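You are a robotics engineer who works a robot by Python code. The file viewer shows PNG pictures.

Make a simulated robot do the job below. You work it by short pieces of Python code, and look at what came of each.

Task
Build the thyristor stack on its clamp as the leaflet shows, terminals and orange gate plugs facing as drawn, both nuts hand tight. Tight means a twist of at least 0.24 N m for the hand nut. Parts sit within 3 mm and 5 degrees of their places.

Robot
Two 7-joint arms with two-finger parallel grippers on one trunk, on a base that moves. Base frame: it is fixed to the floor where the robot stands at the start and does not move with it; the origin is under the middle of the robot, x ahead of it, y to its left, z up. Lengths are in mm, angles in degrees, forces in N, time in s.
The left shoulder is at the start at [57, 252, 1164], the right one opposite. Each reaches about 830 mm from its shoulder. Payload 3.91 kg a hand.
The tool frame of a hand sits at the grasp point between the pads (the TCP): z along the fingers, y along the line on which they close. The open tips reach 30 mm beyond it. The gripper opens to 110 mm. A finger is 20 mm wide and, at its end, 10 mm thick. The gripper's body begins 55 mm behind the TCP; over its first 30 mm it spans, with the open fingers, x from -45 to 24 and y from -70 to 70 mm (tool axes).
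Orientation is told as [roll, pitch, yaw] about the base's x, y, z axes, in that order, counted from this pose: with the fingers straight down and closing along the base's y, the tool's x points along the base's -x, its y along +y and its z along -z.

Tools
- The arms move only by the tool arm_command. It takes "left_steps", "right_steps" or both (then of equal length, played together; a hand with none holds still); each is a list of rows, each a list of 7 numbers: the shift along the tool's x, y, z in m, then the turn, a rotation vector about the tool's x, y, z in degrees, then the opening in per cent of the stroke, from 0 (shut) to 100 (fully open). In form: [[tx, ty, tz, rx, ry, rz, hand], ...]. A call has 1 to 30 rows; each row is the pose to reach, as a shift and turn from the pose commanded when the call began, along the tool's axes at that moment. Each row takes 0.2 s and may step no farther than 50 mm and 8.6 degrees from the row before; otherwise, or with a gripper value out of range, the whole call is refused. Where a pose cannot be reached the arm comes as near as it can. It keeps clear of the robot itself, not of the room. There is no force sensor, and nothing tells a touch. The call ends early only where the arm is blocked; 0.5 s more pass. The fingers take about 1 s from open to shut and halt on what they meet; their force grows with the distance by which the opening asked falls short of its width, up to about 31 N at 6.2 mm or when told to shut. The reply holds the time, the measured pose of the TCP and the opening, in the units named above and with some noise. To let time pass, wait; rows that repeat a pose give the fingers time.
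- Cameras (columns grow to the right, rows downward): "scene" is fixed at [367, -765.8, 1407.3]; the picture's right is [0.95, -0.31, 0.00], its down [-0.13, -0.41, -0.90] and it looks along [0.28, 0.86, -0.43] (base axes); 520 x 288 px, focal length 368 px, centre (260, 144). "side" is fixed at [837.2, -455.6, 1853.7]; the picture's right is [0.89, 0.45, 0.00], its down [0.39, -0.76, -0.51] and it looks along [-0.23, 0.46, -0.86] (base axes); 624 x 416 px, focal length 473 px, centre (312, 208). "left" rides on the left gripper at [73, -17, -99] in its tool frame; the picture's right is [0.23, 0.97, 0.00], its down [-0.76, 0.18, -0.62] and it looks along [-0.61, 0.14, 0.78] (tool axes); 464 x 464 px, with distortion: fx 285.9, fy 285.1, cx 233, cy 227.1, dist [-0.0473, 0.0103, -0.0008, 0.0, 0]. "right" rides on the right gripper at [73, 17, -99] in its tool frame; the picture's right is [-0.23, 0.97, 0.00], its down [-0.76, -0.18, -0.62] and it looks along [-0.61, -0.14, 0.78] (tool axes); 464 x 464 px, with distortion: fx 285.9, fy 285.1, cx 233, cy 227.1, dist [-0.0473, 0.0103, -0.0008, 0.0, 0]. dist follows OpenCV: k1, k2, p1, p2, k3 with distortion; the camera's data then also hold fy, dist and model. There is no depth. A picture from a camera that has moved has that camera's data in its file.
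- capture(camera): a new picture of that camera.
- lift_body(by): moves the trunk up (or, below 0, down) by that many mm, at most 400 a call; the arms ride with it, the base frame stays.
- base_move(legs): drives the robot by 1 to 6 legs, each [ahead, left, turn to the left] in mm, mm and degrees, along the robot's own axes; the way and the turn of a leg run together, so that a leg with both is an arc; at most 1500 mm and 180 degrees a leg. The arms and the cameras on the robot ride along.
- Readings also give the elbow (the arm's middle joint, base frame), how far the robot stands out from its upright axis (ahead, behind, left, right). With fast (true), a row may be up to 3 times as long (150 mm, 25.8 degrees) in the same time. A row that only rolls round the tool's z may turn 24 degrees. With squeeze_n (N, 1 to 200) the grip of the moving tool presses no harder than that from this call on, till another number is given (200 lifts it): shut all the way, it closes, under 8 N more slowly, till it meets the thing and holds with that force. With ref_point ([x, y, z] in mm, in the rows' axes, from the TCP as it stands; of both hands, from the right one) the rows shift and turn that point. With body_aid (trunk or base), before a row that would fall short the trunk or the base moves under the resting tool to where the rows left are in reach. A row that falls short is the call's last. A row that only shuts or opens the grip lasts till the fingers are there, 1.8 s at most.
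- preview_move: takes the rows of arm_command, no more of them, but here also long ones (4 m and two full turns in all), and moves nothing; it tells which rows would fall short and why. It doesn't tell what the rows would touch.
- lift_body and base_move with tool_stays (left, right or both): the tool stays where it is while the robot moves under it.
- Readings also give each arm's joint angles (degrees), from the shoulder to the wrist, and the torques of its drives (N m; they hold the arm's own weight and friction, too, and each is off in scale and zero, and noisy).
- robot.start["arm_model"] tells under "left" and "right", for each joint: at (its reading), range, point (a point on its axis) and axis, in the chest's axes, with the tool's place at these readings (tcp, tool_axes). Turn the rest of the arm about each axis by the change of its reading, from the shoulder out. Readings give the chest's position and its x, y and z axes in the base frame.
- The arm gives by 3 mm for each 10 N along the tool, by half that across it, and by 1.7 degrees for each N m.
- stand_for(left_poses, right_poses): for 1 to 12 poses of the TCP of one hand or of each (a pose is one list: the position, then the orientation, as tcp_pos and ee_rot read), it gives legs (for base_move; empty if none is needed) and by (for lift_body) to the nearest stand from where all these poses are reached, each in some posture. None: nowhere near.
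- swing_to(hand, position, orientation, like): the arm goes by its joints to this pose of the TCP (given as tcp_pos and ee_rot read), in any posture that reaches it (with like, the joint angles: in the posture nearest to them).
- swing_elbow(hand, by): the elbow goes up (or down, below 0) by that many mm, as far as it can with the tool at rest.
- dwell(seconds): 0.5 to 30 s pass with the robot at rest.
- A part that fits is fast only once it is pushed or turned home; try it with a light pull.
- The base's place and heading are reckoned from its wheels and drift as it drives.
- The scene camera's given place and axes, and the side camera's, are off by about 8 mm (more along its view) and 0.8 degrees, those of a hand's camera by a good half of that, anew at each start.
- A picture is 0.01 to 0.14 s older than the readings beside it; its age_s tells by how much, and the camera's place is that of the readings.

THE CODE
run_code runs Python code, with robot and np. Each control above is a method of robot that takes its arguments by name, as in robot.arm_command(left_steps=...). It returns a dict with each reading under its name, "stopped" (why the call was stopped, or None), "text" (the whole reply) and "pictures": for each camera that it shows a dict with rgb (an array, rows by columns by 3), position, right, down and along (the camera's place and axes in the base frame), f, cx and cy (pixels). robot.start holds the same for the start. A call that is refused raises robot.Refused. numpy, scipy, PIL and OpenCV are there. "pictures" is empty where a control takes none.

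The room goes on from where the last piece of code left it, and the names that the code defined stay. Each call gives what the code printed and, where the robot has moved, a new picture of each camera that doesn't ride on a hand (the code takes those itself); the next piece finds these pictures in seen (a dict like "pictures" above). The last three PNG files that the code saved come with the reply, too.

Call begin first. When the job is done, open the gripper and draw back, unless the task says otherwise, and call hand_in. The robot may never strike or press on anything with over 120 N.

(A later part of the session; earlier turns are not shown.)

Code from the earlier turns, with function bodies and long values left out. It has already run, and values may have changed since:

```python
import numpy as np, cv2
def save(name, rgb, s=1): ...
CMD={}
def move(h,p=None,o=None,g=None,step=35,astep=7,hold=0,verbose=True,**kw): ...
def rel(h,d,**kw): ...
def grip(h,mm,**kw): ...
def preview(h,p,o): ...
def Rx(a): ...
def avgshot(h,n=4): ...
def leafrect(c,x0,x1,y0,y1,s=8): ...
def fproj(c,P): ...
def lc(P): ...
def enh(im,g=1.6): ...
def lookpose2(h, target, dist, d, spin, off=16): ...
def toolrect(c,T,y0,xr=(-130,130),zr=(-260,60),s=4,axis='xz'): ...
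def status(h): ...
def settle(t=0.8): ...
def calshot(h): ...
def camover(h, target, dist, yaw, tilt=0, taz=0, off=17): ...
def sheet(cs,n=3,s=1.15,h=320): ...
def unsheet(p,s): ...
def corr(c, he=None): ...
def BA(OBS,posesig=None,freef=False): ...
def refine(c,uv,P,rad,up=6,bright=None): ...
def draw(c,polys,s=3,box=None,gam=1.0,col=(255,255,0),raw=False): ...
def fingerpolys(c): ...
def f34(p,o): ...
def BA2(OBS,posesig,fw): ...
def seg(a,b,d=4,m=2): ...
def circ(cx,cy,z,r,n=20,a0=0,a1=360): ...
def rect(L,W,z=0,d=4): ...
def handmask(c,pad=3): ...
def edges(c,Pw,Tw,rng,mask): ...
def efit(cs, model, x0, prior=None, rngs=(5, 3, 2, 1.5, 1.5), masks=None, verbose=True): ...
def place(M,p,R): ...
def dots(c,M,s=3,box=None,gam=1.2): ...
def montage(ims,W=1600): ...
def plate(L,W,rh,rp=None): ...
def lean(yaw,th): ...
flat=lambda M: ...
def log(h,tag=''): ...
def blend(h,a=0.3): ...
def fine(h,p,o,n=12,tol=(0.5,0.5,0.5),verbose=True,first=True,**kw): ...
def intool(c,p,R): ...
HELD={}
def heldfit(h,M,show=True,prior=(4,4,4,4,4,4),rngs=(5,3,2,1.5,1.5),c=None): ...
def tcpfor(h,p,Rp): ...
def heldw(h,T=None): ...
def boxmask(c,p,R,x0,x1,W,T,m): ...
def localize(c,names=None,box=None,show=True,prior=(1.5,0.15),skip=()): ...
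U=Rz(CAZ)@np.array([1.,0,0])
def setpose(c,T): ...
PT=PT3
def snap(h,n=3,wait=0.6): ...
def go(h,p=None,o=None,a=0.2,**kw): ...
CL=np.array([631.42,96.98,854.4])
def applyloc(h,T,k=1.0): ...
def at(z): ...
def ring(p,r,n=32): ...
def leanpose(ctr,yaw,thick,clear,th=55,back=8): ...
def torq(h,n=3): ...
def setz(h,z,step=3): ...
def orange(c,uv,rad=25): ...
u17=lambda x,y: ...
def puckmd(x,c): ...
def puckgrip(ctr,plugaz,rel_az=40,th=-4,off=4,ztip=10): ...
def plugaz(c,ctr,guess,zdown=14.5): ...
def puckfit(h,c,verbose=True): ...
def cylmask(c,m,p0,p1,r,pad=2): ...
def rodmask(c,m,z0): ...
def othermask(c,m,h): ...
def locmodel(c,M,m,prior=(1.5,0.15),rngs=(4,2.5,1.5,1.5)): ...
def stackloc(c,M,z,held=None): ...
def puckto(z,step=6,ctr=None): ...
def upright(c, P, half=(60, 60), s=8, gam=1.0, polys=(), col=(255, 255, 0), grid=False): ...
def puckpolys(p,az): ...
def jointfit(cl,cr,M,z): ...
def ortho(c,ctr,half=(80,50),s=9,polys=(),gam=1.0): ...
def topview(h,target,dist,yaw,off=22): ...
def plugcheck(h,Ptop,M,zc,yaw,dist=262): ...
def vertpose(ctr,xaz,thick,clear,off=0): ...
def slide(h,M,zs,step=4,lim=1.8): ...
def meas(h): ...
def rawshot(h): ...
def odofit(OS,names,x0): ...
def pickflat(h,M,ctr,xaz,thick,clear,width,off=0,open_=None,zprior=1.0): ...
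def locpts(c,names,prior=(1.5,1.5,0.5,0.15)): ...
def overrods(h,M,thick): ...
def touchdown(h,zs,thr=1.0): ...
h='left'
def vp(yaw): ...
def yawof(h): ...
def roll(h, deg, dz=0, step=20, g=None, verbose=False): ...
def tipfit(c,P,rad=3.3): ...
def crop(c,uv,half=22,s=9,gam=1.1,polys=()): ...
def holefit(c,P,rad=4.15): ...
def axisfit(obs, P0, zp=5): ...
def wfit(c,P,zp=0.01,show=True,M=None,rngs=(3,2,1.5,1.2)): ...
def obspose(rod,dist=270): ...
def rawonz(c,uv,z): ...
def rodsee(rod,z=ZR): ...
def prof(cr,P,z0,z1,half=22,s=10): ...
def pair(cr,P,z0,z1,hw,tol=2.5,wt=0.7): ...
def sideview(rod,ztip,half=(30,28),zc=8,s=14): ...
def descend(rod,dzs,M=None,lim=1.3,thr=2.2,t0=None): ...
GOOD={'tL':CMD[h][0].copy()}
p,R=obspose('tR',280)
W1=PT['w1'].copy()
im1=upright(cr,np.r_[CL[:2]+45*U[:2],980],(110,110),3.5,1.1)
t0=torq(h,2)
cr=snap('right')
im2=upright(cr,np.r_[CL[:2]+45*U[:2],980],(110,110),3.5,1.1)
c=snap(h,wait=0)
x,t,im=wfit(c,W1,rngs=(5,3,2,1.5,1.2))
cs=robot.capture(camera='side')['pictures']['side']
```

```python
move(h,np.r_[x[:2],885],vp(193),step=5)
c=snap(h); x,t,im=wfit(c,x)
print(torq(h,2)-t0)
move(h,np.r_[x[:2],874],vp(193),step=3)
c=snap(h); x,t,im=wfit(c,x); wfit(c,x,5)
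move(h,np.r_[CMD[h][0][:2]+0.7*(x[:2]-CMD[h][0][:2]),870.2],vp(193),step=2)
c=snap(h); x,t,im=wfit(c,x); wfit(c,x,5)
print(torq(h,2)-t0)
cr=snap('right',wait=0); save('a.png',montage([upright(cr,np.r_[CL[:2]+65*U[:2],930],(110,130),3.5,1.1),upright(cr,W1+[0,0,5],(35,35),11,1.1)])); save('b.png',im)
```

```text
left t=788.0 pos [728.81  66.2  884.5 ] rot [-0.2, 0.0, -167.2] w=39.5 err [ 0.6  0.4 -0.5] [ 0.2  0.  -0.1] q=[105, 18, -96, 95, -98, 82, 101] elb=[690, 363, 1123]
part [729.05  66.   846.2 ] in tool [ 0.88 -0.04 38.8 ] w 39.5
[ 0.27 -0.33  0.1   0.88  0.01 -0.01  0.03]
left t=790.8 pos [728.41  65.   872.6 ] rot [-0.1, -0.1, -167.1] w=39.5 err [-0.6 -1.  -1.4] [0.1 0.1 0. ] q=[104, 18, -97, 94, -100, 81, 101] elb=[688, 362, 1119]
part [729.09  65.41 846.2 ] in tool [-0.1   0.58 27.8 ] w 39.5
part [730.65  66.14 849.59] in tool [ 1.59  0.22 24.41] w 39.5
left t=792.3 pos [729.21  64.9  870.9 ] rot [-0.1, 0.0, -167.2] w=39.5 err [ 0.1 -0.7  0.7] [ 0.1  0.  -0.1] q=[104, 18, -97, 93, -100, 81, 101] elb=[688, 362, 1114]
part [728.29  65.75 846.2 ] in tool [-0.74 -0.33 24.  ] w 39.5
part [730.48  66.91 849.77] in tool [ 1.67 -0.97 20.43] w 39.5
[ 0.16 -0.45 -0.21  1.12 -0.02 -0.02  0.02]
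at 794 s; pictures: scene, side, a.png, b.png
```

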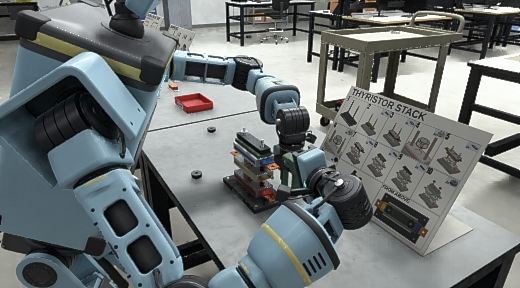

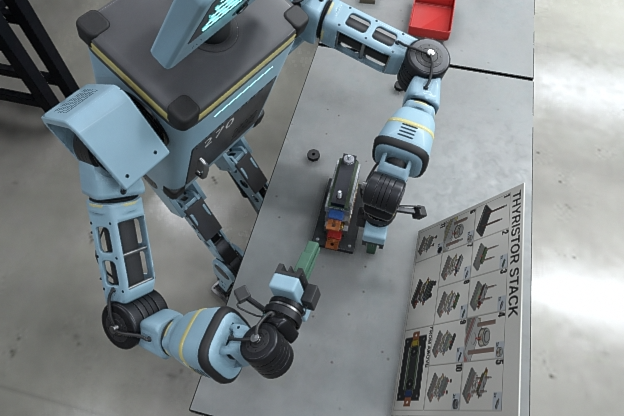

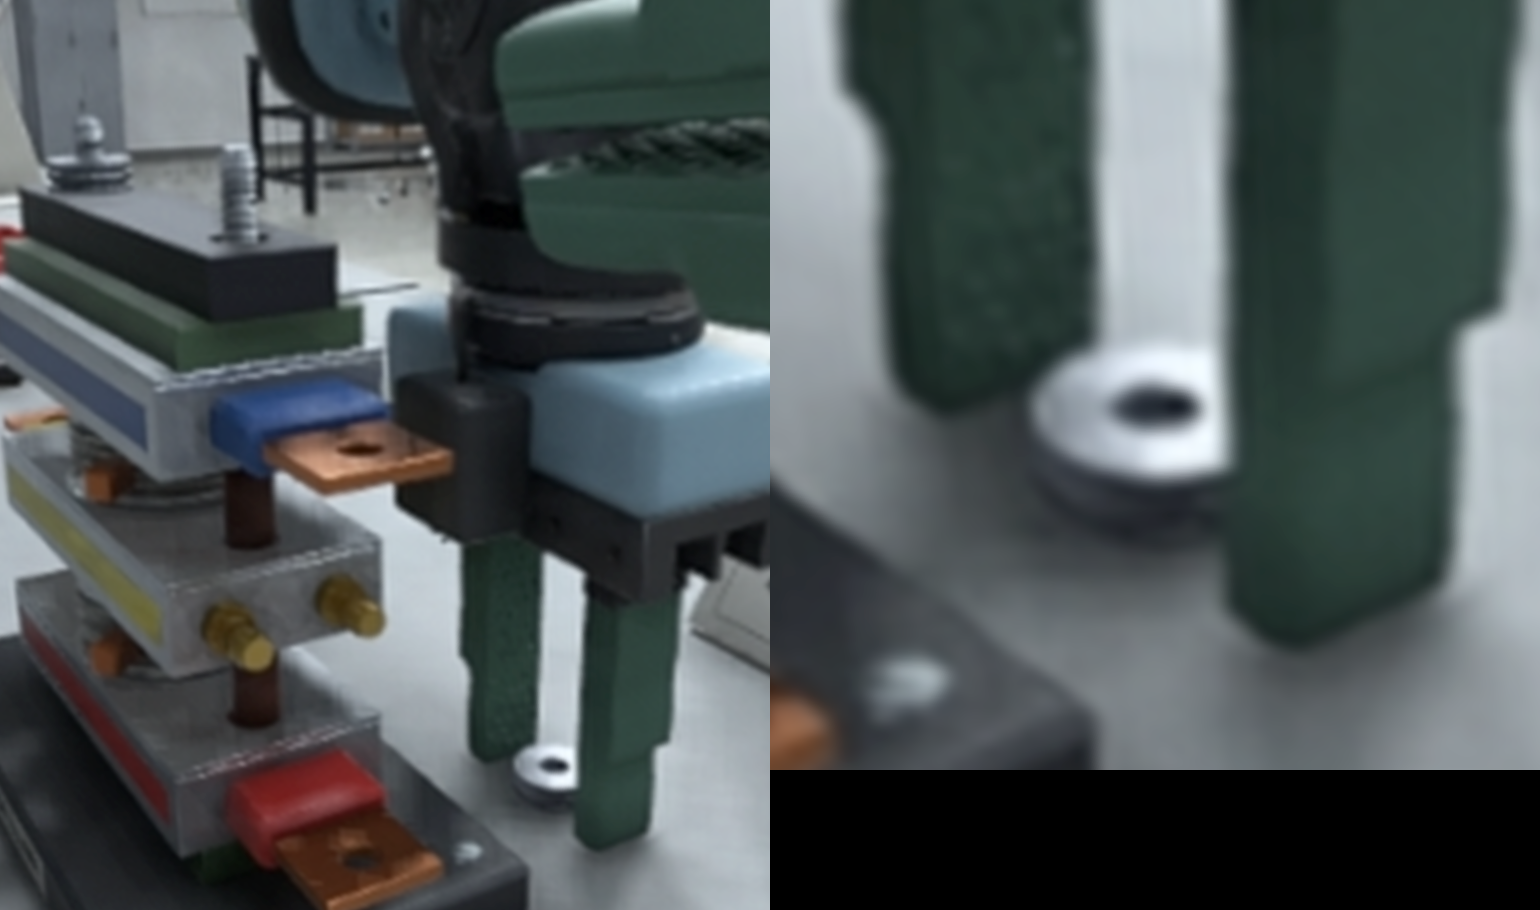

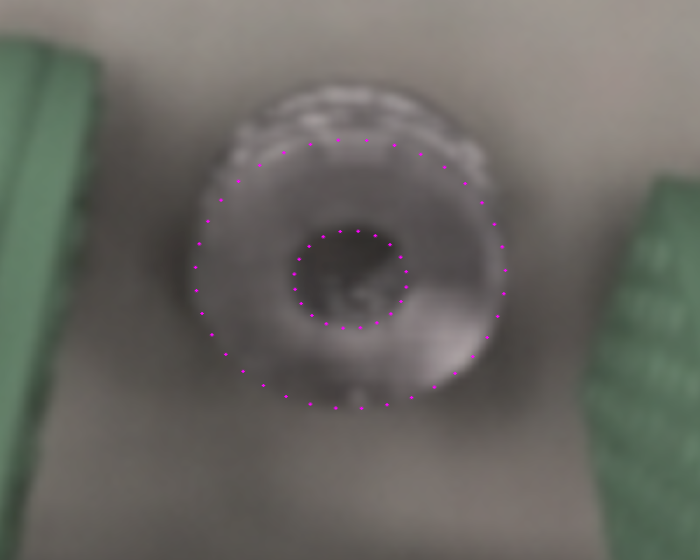

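```python
move(h,CMD[h][0]-0.4*U,CMD[h][1],verbose=False)
grip(h,26); grip(h,0)
c=snap(h); x,t,im=wfit(c,x)
rel(h,[0,0,15],step=3)
c=snap(h); x,t,im2=wfit(c,x+[0,0,15]); HELD[h]=(t,CMD[h][1].T)
save('a.png',montage([im,im2]))
move(h,CMD[h][0]*[1,1,0]+[0,0,1092],CMD[h][1],step=15); blend(h,0.2)
```

```text
left t=794.9 pos [729.41  65.2  870.8 ] rot [-0.1, 0.0, -167.2] w=25.4 err [ 0.7 -0.3  0.6] [ 0.1  0.  -0.1] q=[104, 18, -97, 93, -100, 81, 101] elb=[688, 362, 1114]
left t=795.7 pos [729.41  65.2  870.7 ] rot [-0.1, 0.0, -167.2] w=20.8 err [ 0.7 -0.3  0.5] [ 0.1  0.  -0.1] q=[104, 18, -97, 93, -100, 81, 101] elb=[688, 362, 1114]
part [727.79  65.33 846.2 ] in tool [-0.91 -0.04 24.  ] w 20.8
left t=797.6 pos [728.81  66.1  885.3 ] rot [-0.1, 0.0, -167.1] w=20.8 err [0.1 0.6 0.1] [0.1 0.  0. ] q=[105, 18, -96, 94, -99, 82, 101] elb=[689, 364, 1121]
part [728.09  64.91 861.2 ] in tool [-0.72  0.44 24.  ] w 20.8
left t=801.5 pos [ 730.41   65.3  1091.4 ] rot [-0.1, 0.0, -167.2] w=20.8 err [ 1.7 -0.2 -0.6] [ 0.1  0.  -0.1] q=[122, 18, -84, 94, -80, 99, 101] elb=[686, 364, 1230]
at 801 s; pictures: scene, side, a.png
```

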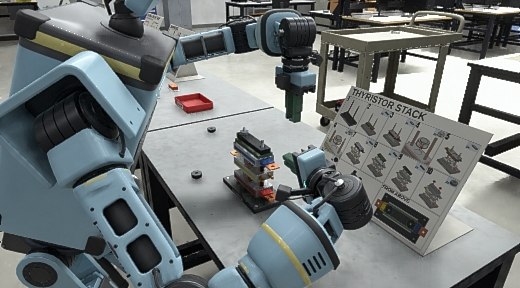

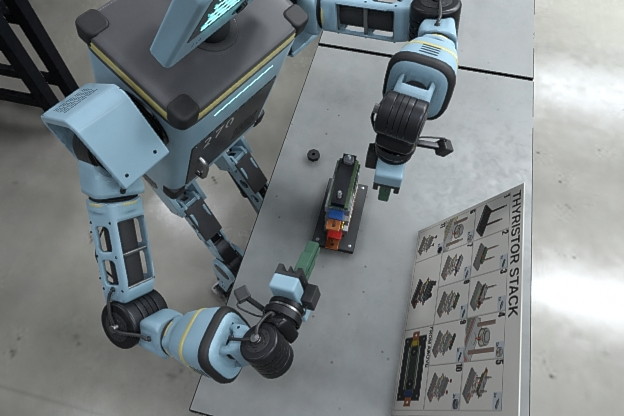

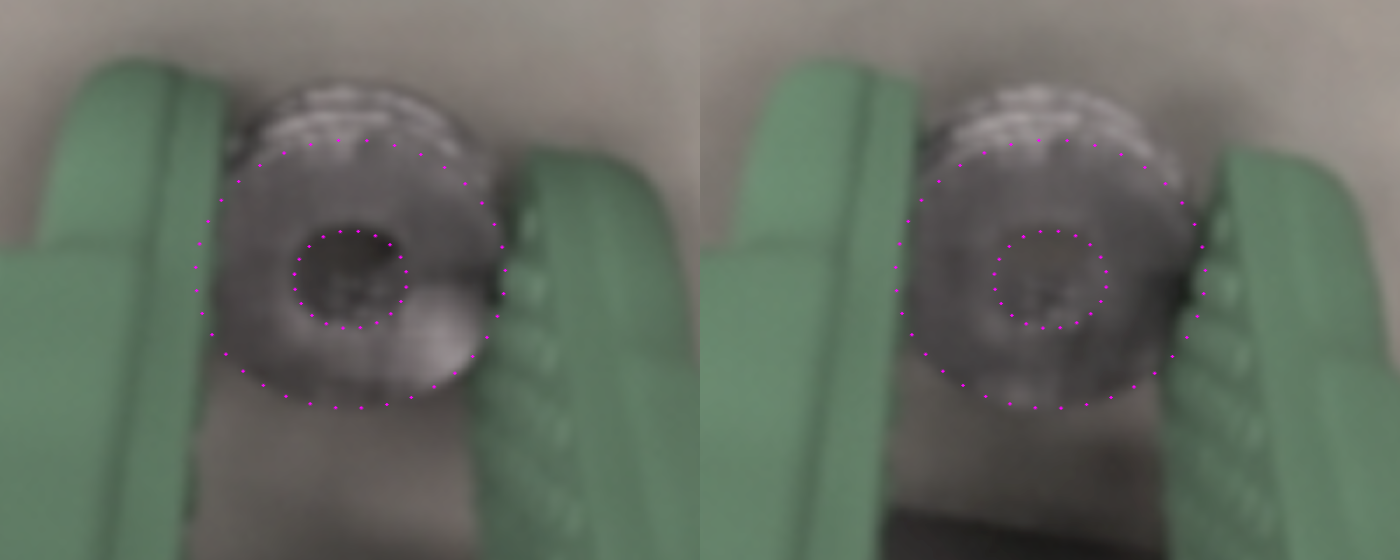

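```python
HELD[h]=(np.array([-0.8,-0.1,24.0]),HELD[h][1])
preview(h,np.r_[PT['tR'][:2],1092],vp(170))
go(h,np.r_[PT['tR'][:2]+[-0.8,0.4],1092],vp(170),step=15,a=0.2)
c,uv,P,t=rodsee('tR')
x,tw,im=wfit(c,heldw(h,CMD[h])[0])
save('a.png',montage([crop(c,uv,40,7,polys=[ring(P,3.3)]),im]))
cr,im=sideview('tR',CMD[h][0][2]-30,half=(30,42),zc=22,s=11); save('b.png',im)
```

```text
every row is in reach
left t=803.2 pos [ 642.24   50.53 1092.1 ] rot [-0.3, 0.2, 170.3] w=20.8 err [ 0.8 -0.1  0.1] [ 0.3 -0.2  0.4] q=[122, 16, -82, 107, -78, 98, 94] elb=[688, 352, 1235]
rod seen [-0.64 -0.54  0.  ] tool [ 0.11  0.98 69.82] read [ 0.82 -0.07  0.08]
part [ 641.12   50.85 1068.02] in tool [-0.55 -0.13 24.  ] w 20.8
observer: finger [-0.3  11.   89.88 41.68] rod [ 0.2   3.6  55.92 89.48]
at 804 s; pictures: scene, side, a.png, b.png
```

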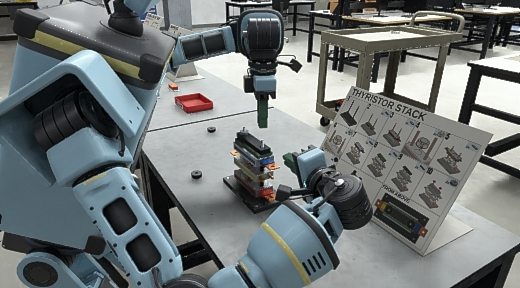

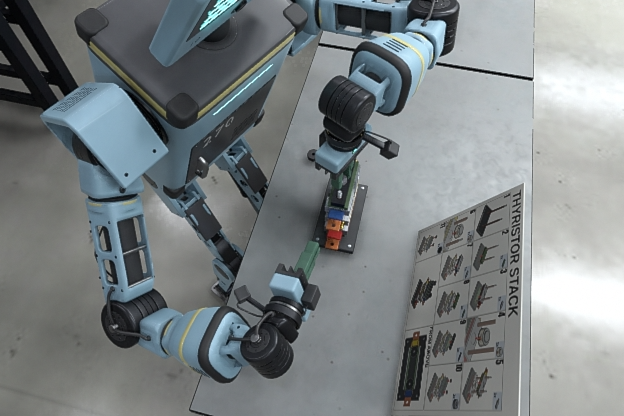

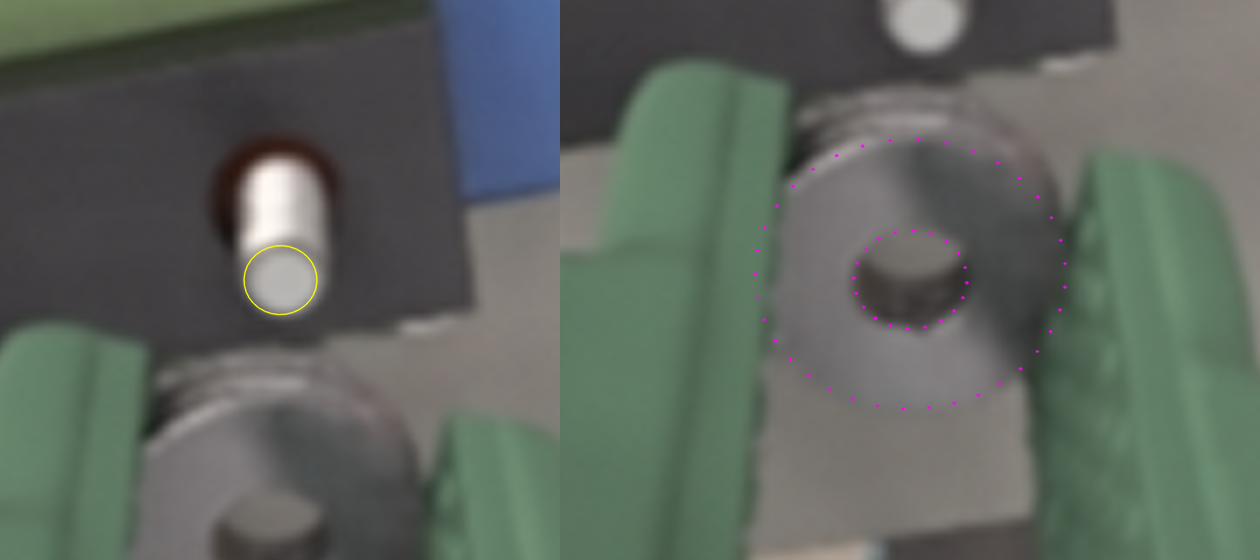

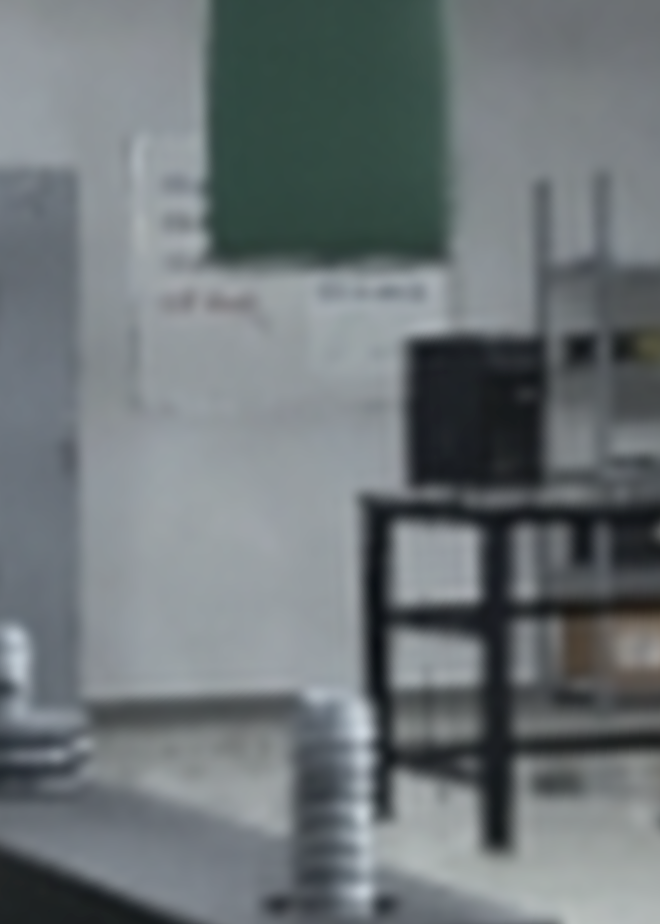

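```python
def closelook(rod,M=None):
    c=snap(h,n=6); x,tw,im=wfit(c,heldw(h,CMD[h])[0],M=M); A=np.r_[x[:2],1003]
    im1=crop(c,fproj(corr(c),x+[0,0,-15])[0],32,12,gam=1.8,polys=[ring(A,4)])
    cr,im2=sideview(rod,CMD[h][0][2]-30); save('a.png',montage([im1,cv2.resize(im2,(823,768))]))
move(h,CMD[h][0]+0.7*CMD[h][1][:,0]+[0,-0.2,-35],CMD[h][1],step=6)
closelook('tR')
```

```text
left t=805.3 pos [ 641.94   49.83 1056.8 ] rot [-0.1, 0.0, 169.8] w=20.8 err [-0.4 -0.5 -0.2] [ 0.   0.  -0.2] q=[119, 16, -84, 109, -82, 95, 95] elb=[689, 350, 1216]
part [ 641.67   50.55 1033.02] in tool [-0.69 -0.13 24.  ] w 20.8
observer: finger [ -0.25  11.05 104.12  33.09] rod [ 0.25  3.55 61.13 50.  ]
at 806 s; pictures: scene, side, a.png
```

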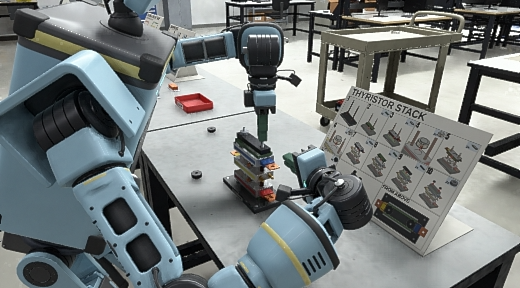

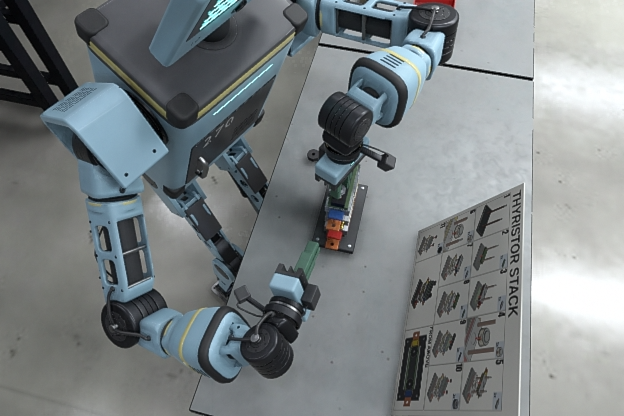

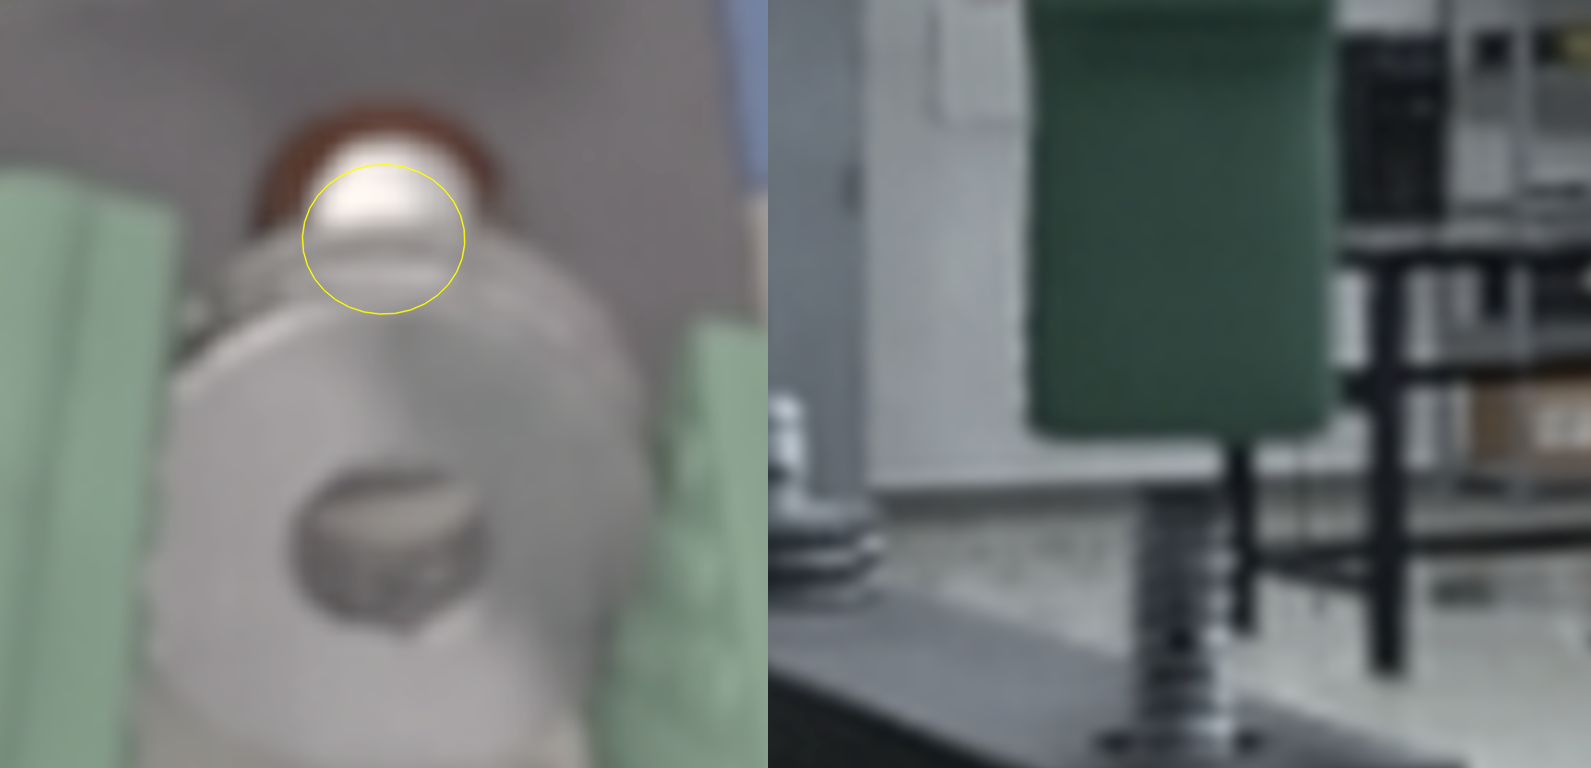

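```python
move(h,CMD[h][0]+0.6*CMD[h][1][:,0]+[0,-0.1,-2],CMD[h][1],step=6)
settle(0.5); cr,im=sideview('tR',CMD[h][0][2]-30)
t0=descend('tR',[1.5,1.5,1.5,1.5,2,2])
```

```text
left t=806.3 pos [ 641.74   49.53 1054.7 ] rot [-0.2, 0.0, 169.8] w=20.8 err [-1.2 -0.6 -0.3] [ 0.1  0.  -0.2] q=[119, 16, -84, 109, -82, 95, 94] elb=[690, 349, 1214]
observer: finger [ 1.75 11.65 82.66 69.26] rod [ 0.25  3.55 58.3  45.6 ]
part [ 642.3    50.34 1031.02] in tool [-0.65 -0.14 24.  ] w 20.8
part [ 642.23   50.34 1029.52] in tool [-0.72 -0.12 24.  ] w 20.7
   z 1053.5 lag [-0.75 -0.15 -0.22] dtorque [ 0.22 -0.08 -0.1   0.34 -0.02  0.02  0.01]
part [ 642.25   50.33 1028.02] in tool [-0.7  -0.12 24.  ] w 20.7
   z 1052.0 lag [-1.95 -0.95  0.98] dtorque [ 0.06  0.31 -0.29 -0.07 -0.11  0.06 -0.04]
part [ 642.14   50.44 1026.52] in tool [-0.82 -0.21 24.  ] w 20.4
   z 1050.5 lag [-1.15 -0.25  1.48] dtorque [ 0.05  0.62 -0.42 -0.65 -0.63  0.    0.01]
part [ 642.13   50.35 1025.02] in tool [-0.82 -0.12 24.  ] w 20.4
   z 1049.0 lag [-0.05 -0.35  0.68] dtorque [ 0.65  0.73 -0.2  -0.89 -0.66  0.14 -0.05]
part [ 642.06   50.43 1023.02] in tool [-0.9  -0.17 24.  ] w 20.4
   z 1047.0 lag [-0.56  0.45 -0.92] dtorque [ 0.62  1.03 -0.38 -0.47 -0.3   0.4   0.  ]
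part [ 642.     50.35 1021.02] in tool [-0.94 -0.09 24.  ] w 20.4
   z 1045.0 lag [-0.16  0.35  0.38] dtorque [ 0.24 -0.2  -0.25  0.35  0.01 -0.01  0.01]
at 818 s; pictures: scene, side, a.png
```

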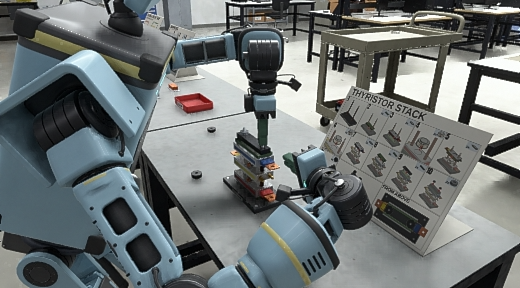

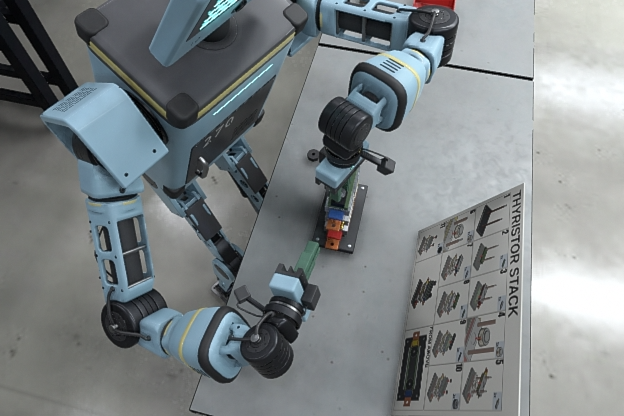

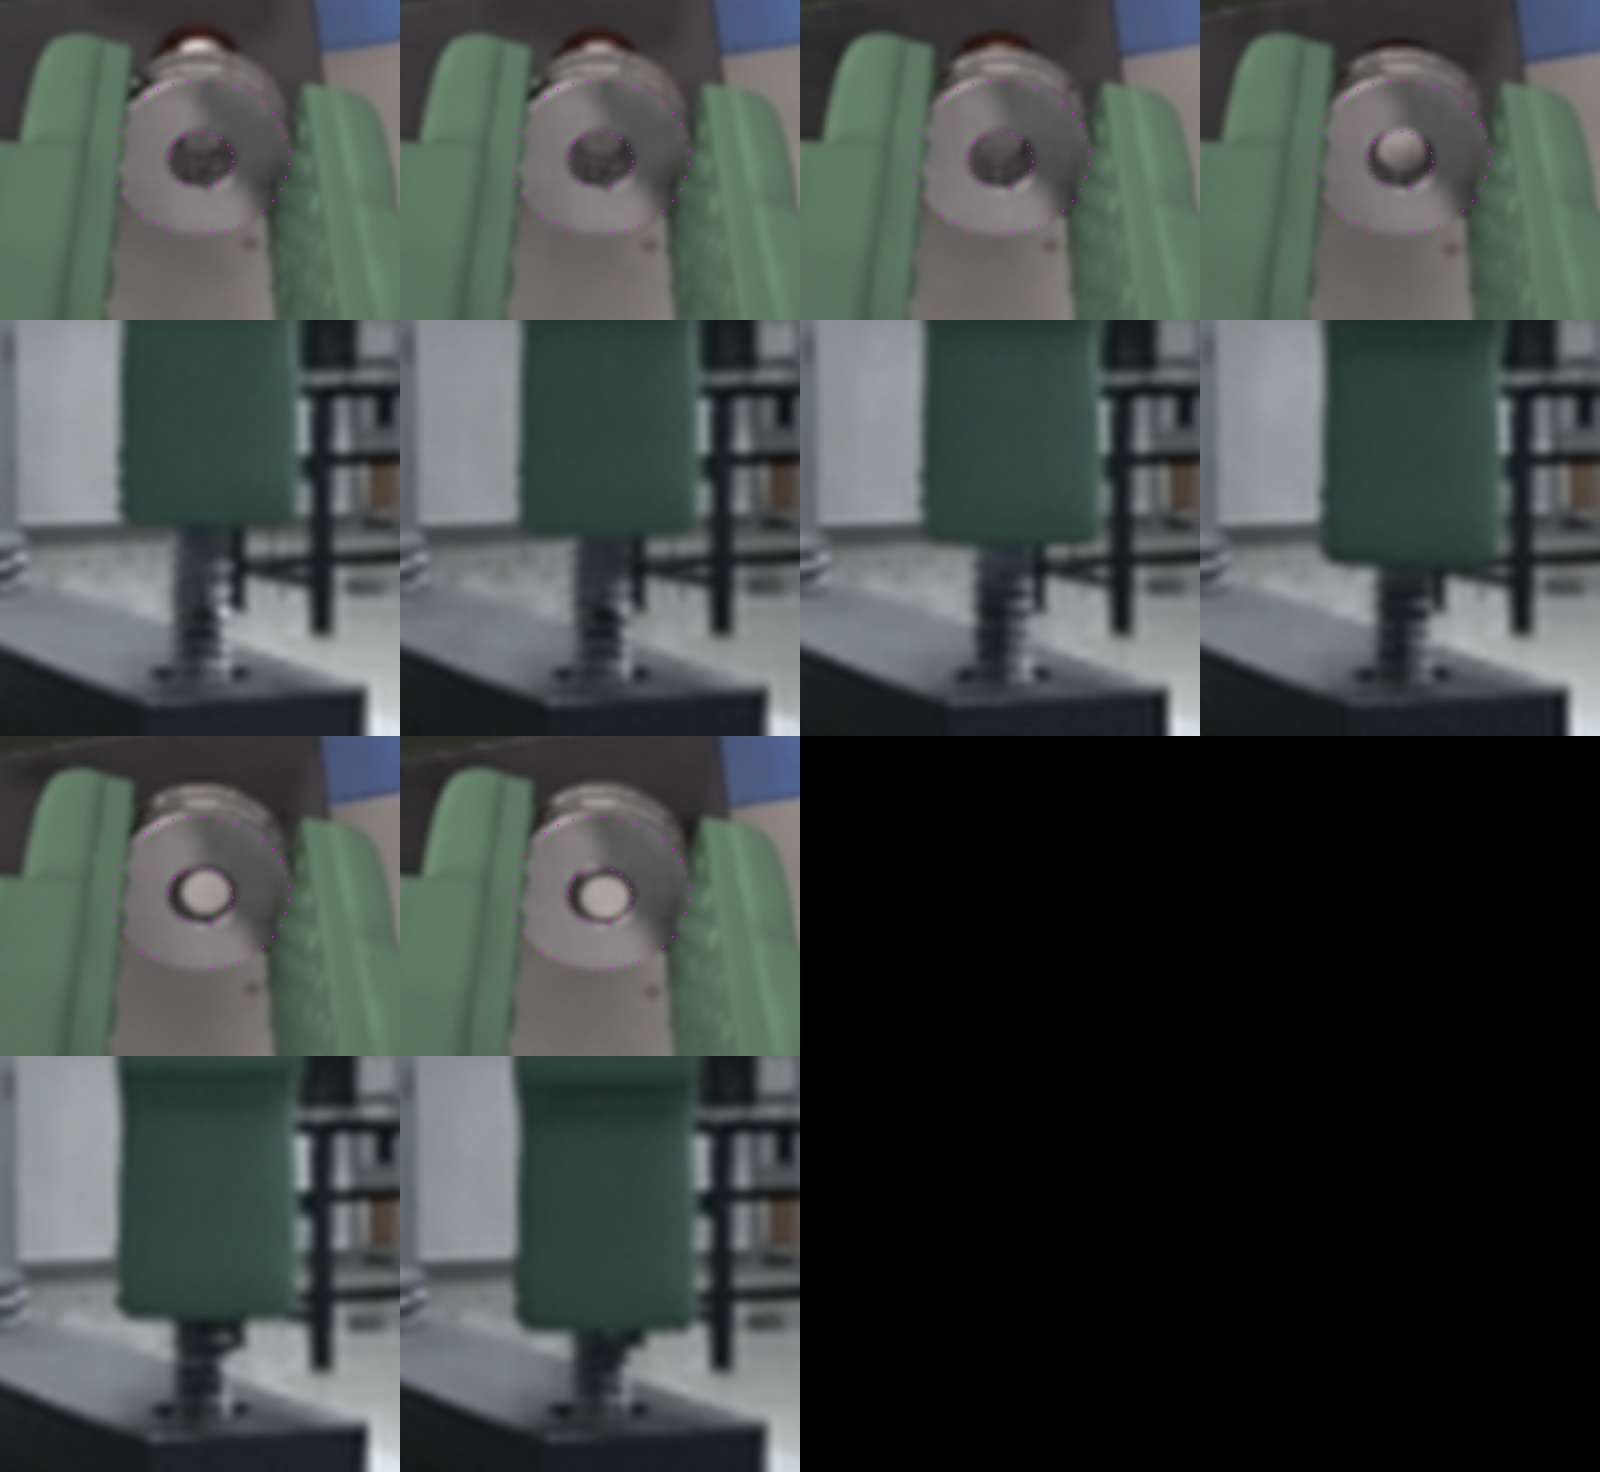

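```python
move(h,CMD[h][0]+[-0.3,-0.2,0],CMD[h][1],verbose=False)
t0=descend('tR',[3,3,3,1.2,1.2,1.0],thr=0.9,lim=3,t0=t0)
```

```text
part [ 641.7    50.17 1021.02] in tool [-0.95 -0.11 24.  ] w 20.4
part [ 642.38   50.3  1018.02] in tool [-0.3  -0.35 24.  ] w 20.4
   z 1042.0 lag [0.05 0.15 0.98] dtorque [ 0.43  0.15 -0.39 -0.18 -0.   -0.04 -0.  ]
part [ 641.69   50.56 1015.02] in tool [-1.03 -0.49 24.  ] w 20.4
   z 1039.0 lag [-1.75  0.05  0.88] dtorque [ 0.57 -0.03 -0.19  0.39  0.02  0.    0.02]
part [ 642.3    50.55 1012.02] in tool [-0.43 -0.59 24.  ] w 20.4
   z 1036.0 lag [-1.25 -0.35  1.18] dtorque [ 0.18 -0.   -0.29  0.21 -0.01  0.   -0.01]
part [ 642.39   50.55 1010.82] in tool [-0.33 -0.61 24.  ] w 20.4
   z 1034.8 lag [-1.26  0.25  1.48] dtorque [ 0.28 -0.23 -0.07  0.35  0.05 -0.05 -0.06]
part [ 642.29   50.52 1009.62] in tool [-0.42 -0.55 24.  ] w 20.4
   z 1033.6 lag [-0.35 -0.45  0.68] dtorque [ 0.31 -0.12 -0.12  0.54  0.05  0.02 -0.03]
part [ 642.18   50.53 1008.62] in tool [-0.54 -0.55 24.  ] w 20.4
   z 1032.6 lag [-1.45 -0.25  0.78] dtorque [-0.    0.07 -0.3   0.68  0.01  0.02 -0.01]
at 827 s; pictures: scene, side, a.png
```

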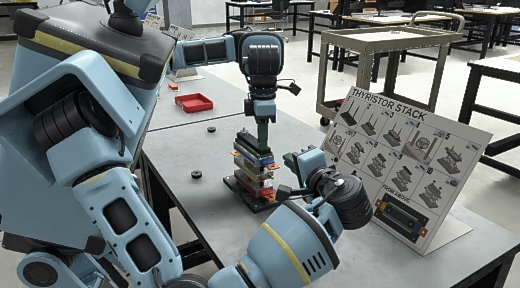

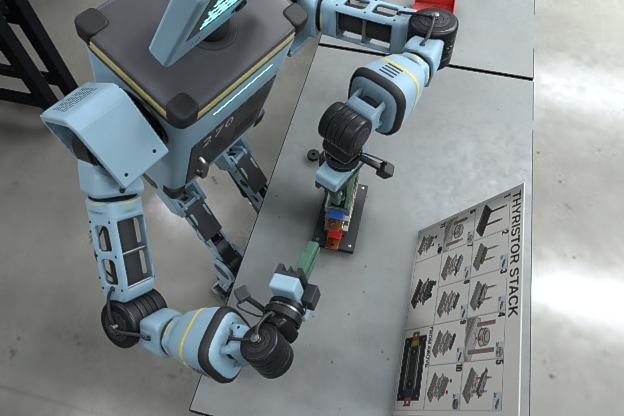

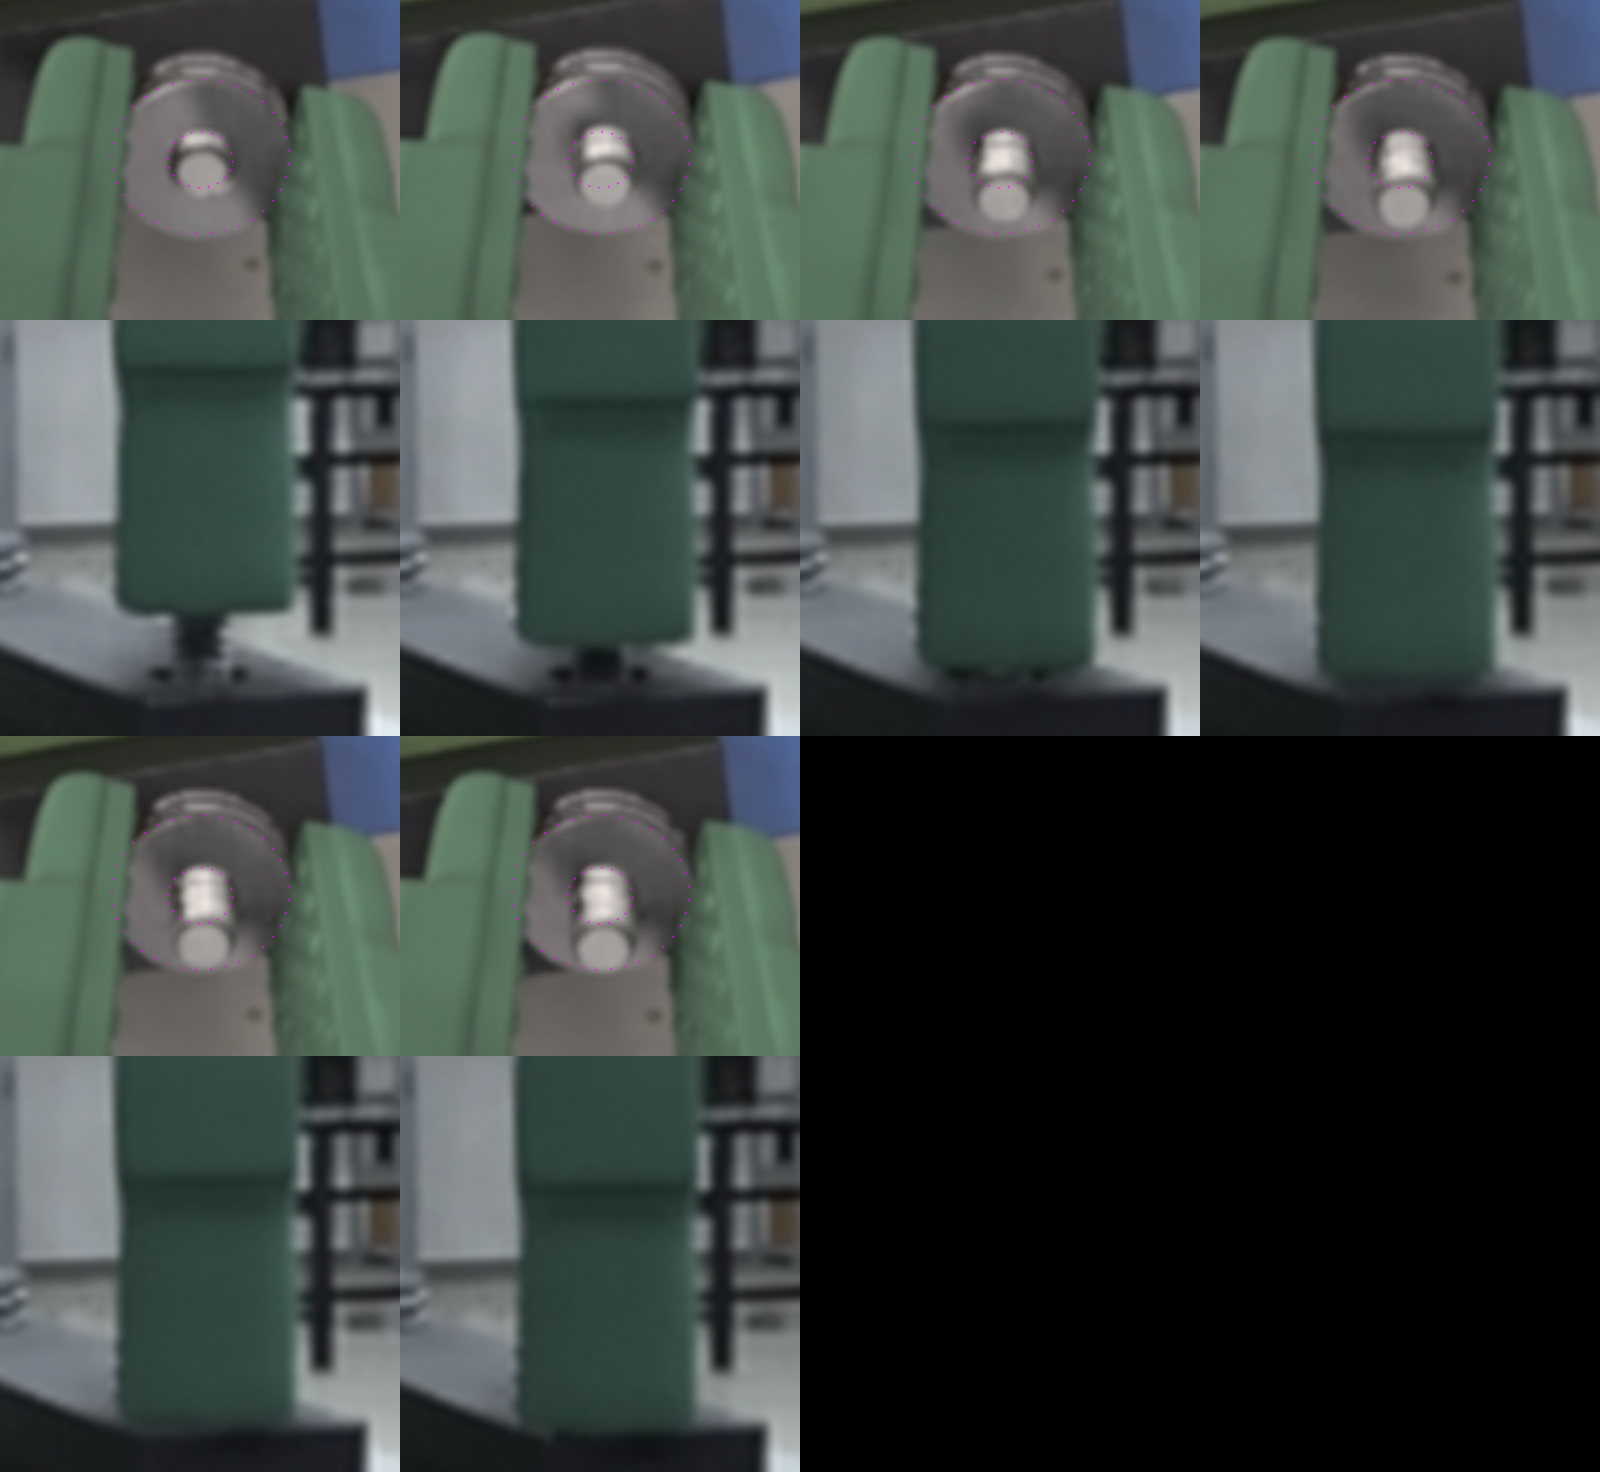

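```python
GOOD['tR']=CMD[h][0].copy(); print(GOOD)
grip(h,27); grip(h,50)
move(h,CMD[h][0]*[1,1,0]+[0,0,1100],CMD[h][1],step=8)
c=snap(h); cr=snap('right',wait=0)
save('a.png',montage([crop(c,fproj(corr(c),PT['tR']-[0,0,10])[0],45,8),upright(cr,PT['tR']+[-15,0,-5],(43,36),10,1.1)]))
for y in (60,103,150,193):
    print(y,end=' '); preview(h,np.r_[PT['n1'][:2],1080],vp(y)); preview(h,np.r_[PT['n1'][:2],875],vp(y))
```

```text
{'tL': array([ 619.33,  144.44, 1034.1 ]), 'tR': array([ 642.6 ,   49.88, 1032.62])}
left t=827.9 pos [ 641.94   48.73 1034.4 ] rot [0.0, 0.1, 169.8] w=27.4 err [-0.7 -1.2  1.8] [-0.1 -0.  -0.2] q=[117, 16, -86, 109, -84, 94, 95] elb=[690, 348, 1200]
left t=828.7 pos [ 641.94   50.83 1033.6 ] rot [0.0, 0.1, 169.8] w=50.4 err [-0.7  0.9  1. ] [-0.1 -0.  -0.2] q=[117, 16, -86, 109, -84, 94, 95] elb=[690, 351, 1201]
left t=830.9 pos [ 640.74   48.92 1100.5 ] rot [0.0, 0.1, 169.8] w=50.4 err [-1.9 -1.   0.5] [-0.1 -0.  -0.2] q=[123, 15, -80, 106, -77, 99, 94] elb=[686, 348, 1236]
60 left hand would fall short: row 7, 8 (row 7: joint 4 at its end (1 is at the shoulder); short by 22.0 mm and 10.0 degrees; no clear posture reaches the last pose from here; it does with the base -71.0 mm ahead and 71.0 to the left; it does with the tool turned by [-8.0, 29.0, 0.0] degrees about the base axes; with body_aid the robot looks for a place from which the rows are in reach)
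left hand would fall short: row 6, 7, 8 (row 6: joint 4 at its end (1 is at the shoulder); short by 11.0 mm and 3.0 degrees; the last pose is in reach with the trunk moved by 50.0 mm; with body_aid the robot looks for a place from which the rows are in reach)
103 left hand would fall short: row 4, 5 (row 4: joint 4 at its end (1 is at the shoulder); short by 5.0 mm and 1.0 degrees; no clear posture reaches the last pose from here; it does with the base -71.0 mm ahead and 71.0 to the left; it does with the tool turned by [-7.0, 29.0, 0.0] degrees about the base axes; with body_aid the robot looks for a place from which the rows are in reach)
left hand would fall short: row 5, 6 (row 5: joint 4 at its end (1 is at the shoulder); short by 37.0 mm and 8.0 degrees; the last pose is in reach with the trunk moved by 50.0 mm; with body_aid the robot looks for a place from which the rows are in reach)
150 left hand would fall short: row 4 (row 4: joint 4 at its end (1 is at the shoulder); short by 52.0 mm and 5.0 degrees; the last pose is in reach with the trunk moved by -300.0 mm; with body_aid the robot looks for a place from which the rows are in reach)
left hand would fall short: row 5, 6 (row 5: joint 4 at its end (1 is at the shoulder); short by 37.0 mm and 3.0 degrees; the last pose is in reach with the trunk moved by 50.0 mm; with body_aid the robot looks for a place from which the rows are in reach)
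193 left hand would fall short: row 4 (row 4: joint 4 at its end (1 is at the shoulder); short by 52.0 mm and 5.0 degrees; no clear posture reaches the last pose from here; it does with the base -71.0 mm ahead and 71.0 to the left; it does with the tool turned by [29.0, 7.0, 0.0] degrees about the base axes; with body_aid the robot looks for a place from which the rows are in reach)
left hand would fall short: row 5, 6 (row 5: joint 4 at its end (1 is at the shoulder); short by 37.0 mm and 3.0 degrees; the last pose is in reach with the trunk moved by 50.0 mm; with body_aid the robot looks for a place from which the rows are in reach)
at 831 s; pictures: scene, side, a.png
```

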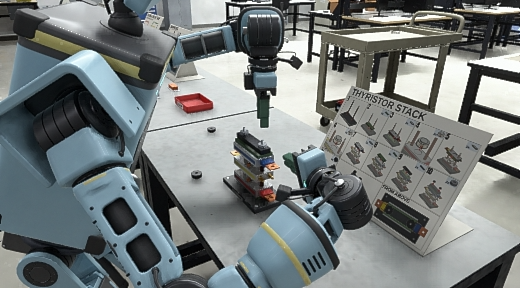

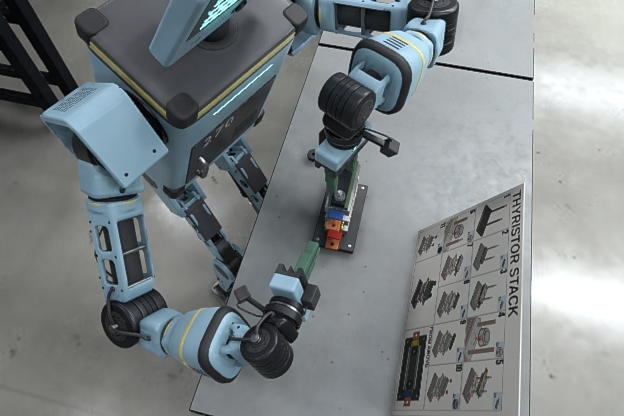

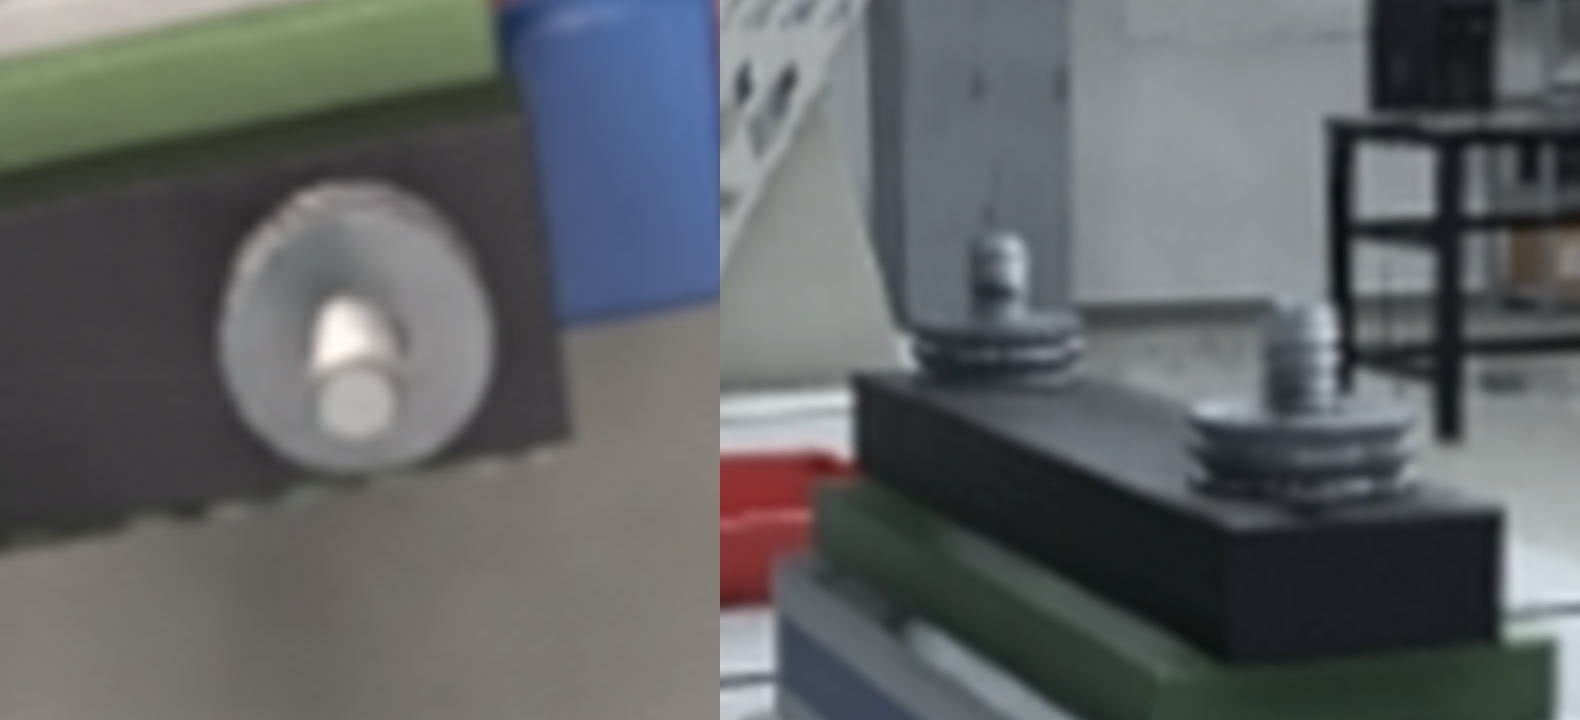

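```python
N2=np.r_[PT['n2'][:2]+[-1.5,0.7],856.4]
go(h,[650,300,1100],vp(150),a=0.2)
preview(h,np.r_[N2[:2],900],vp(150))
go(h,np.r_[N2[:2]+[20,0],1060],vp(150),a=0.3)
go(h,np.r_[N2[:2],960],vp(150),a=0.3)
go(h,np.r_[N2[:2],900],vp(150),a=0.3,step=12)
c=snap(h); uv=fproj(corr(c),N2)[0]
save('a.png',crop(c,uv,50,10,1.6,[ring(N2,16),ring(N2,4)]))
```

```text
left t=833.5 pos [ 649.75  300.24 1099.  ] rot [0.0, -0.3, 149.8] w=50.4 err [-0.3  0.2 -1. ] [ 0.2  0.3 -0.1] q=[118, 60, -72, 131, -72, 105, 55] elb=[596, 588, 1198]
every row is in reach
left t=836.1 pos [ 616.13  560.78 1058.4 ] rot [0.0, 0.1, 150.0] w=50.4 err [-4.3 -1.1 -1.6] [-0.  -0.1  0.1] q=[115, 108, -78, 127, -82, 102, 0] elb=[343, 687, 1182]
left t=837.2 pos [598.83 561.34 960.4 ] rot [0.0, 0.1, 150.0] w=50.4 err [-1.6 -0.6  0.4] [-0.  -0.1  0.1] q=[106, 113, -89, 132, -92, 84, -1] elb=[320, 682, 1186]
left t=838.8 pos [601.83 562.55 899.4 ] rot [0.1, 0.1, 150.0] w=50.4 err [ 1.4  0.6 -0.6] [-0.1 -0.   0.1] q=[104, 110, -101, 129, -100, 74, 1] elb=[333, 685, 1181]
at 839 s; pictures: scene, side, a.png
```

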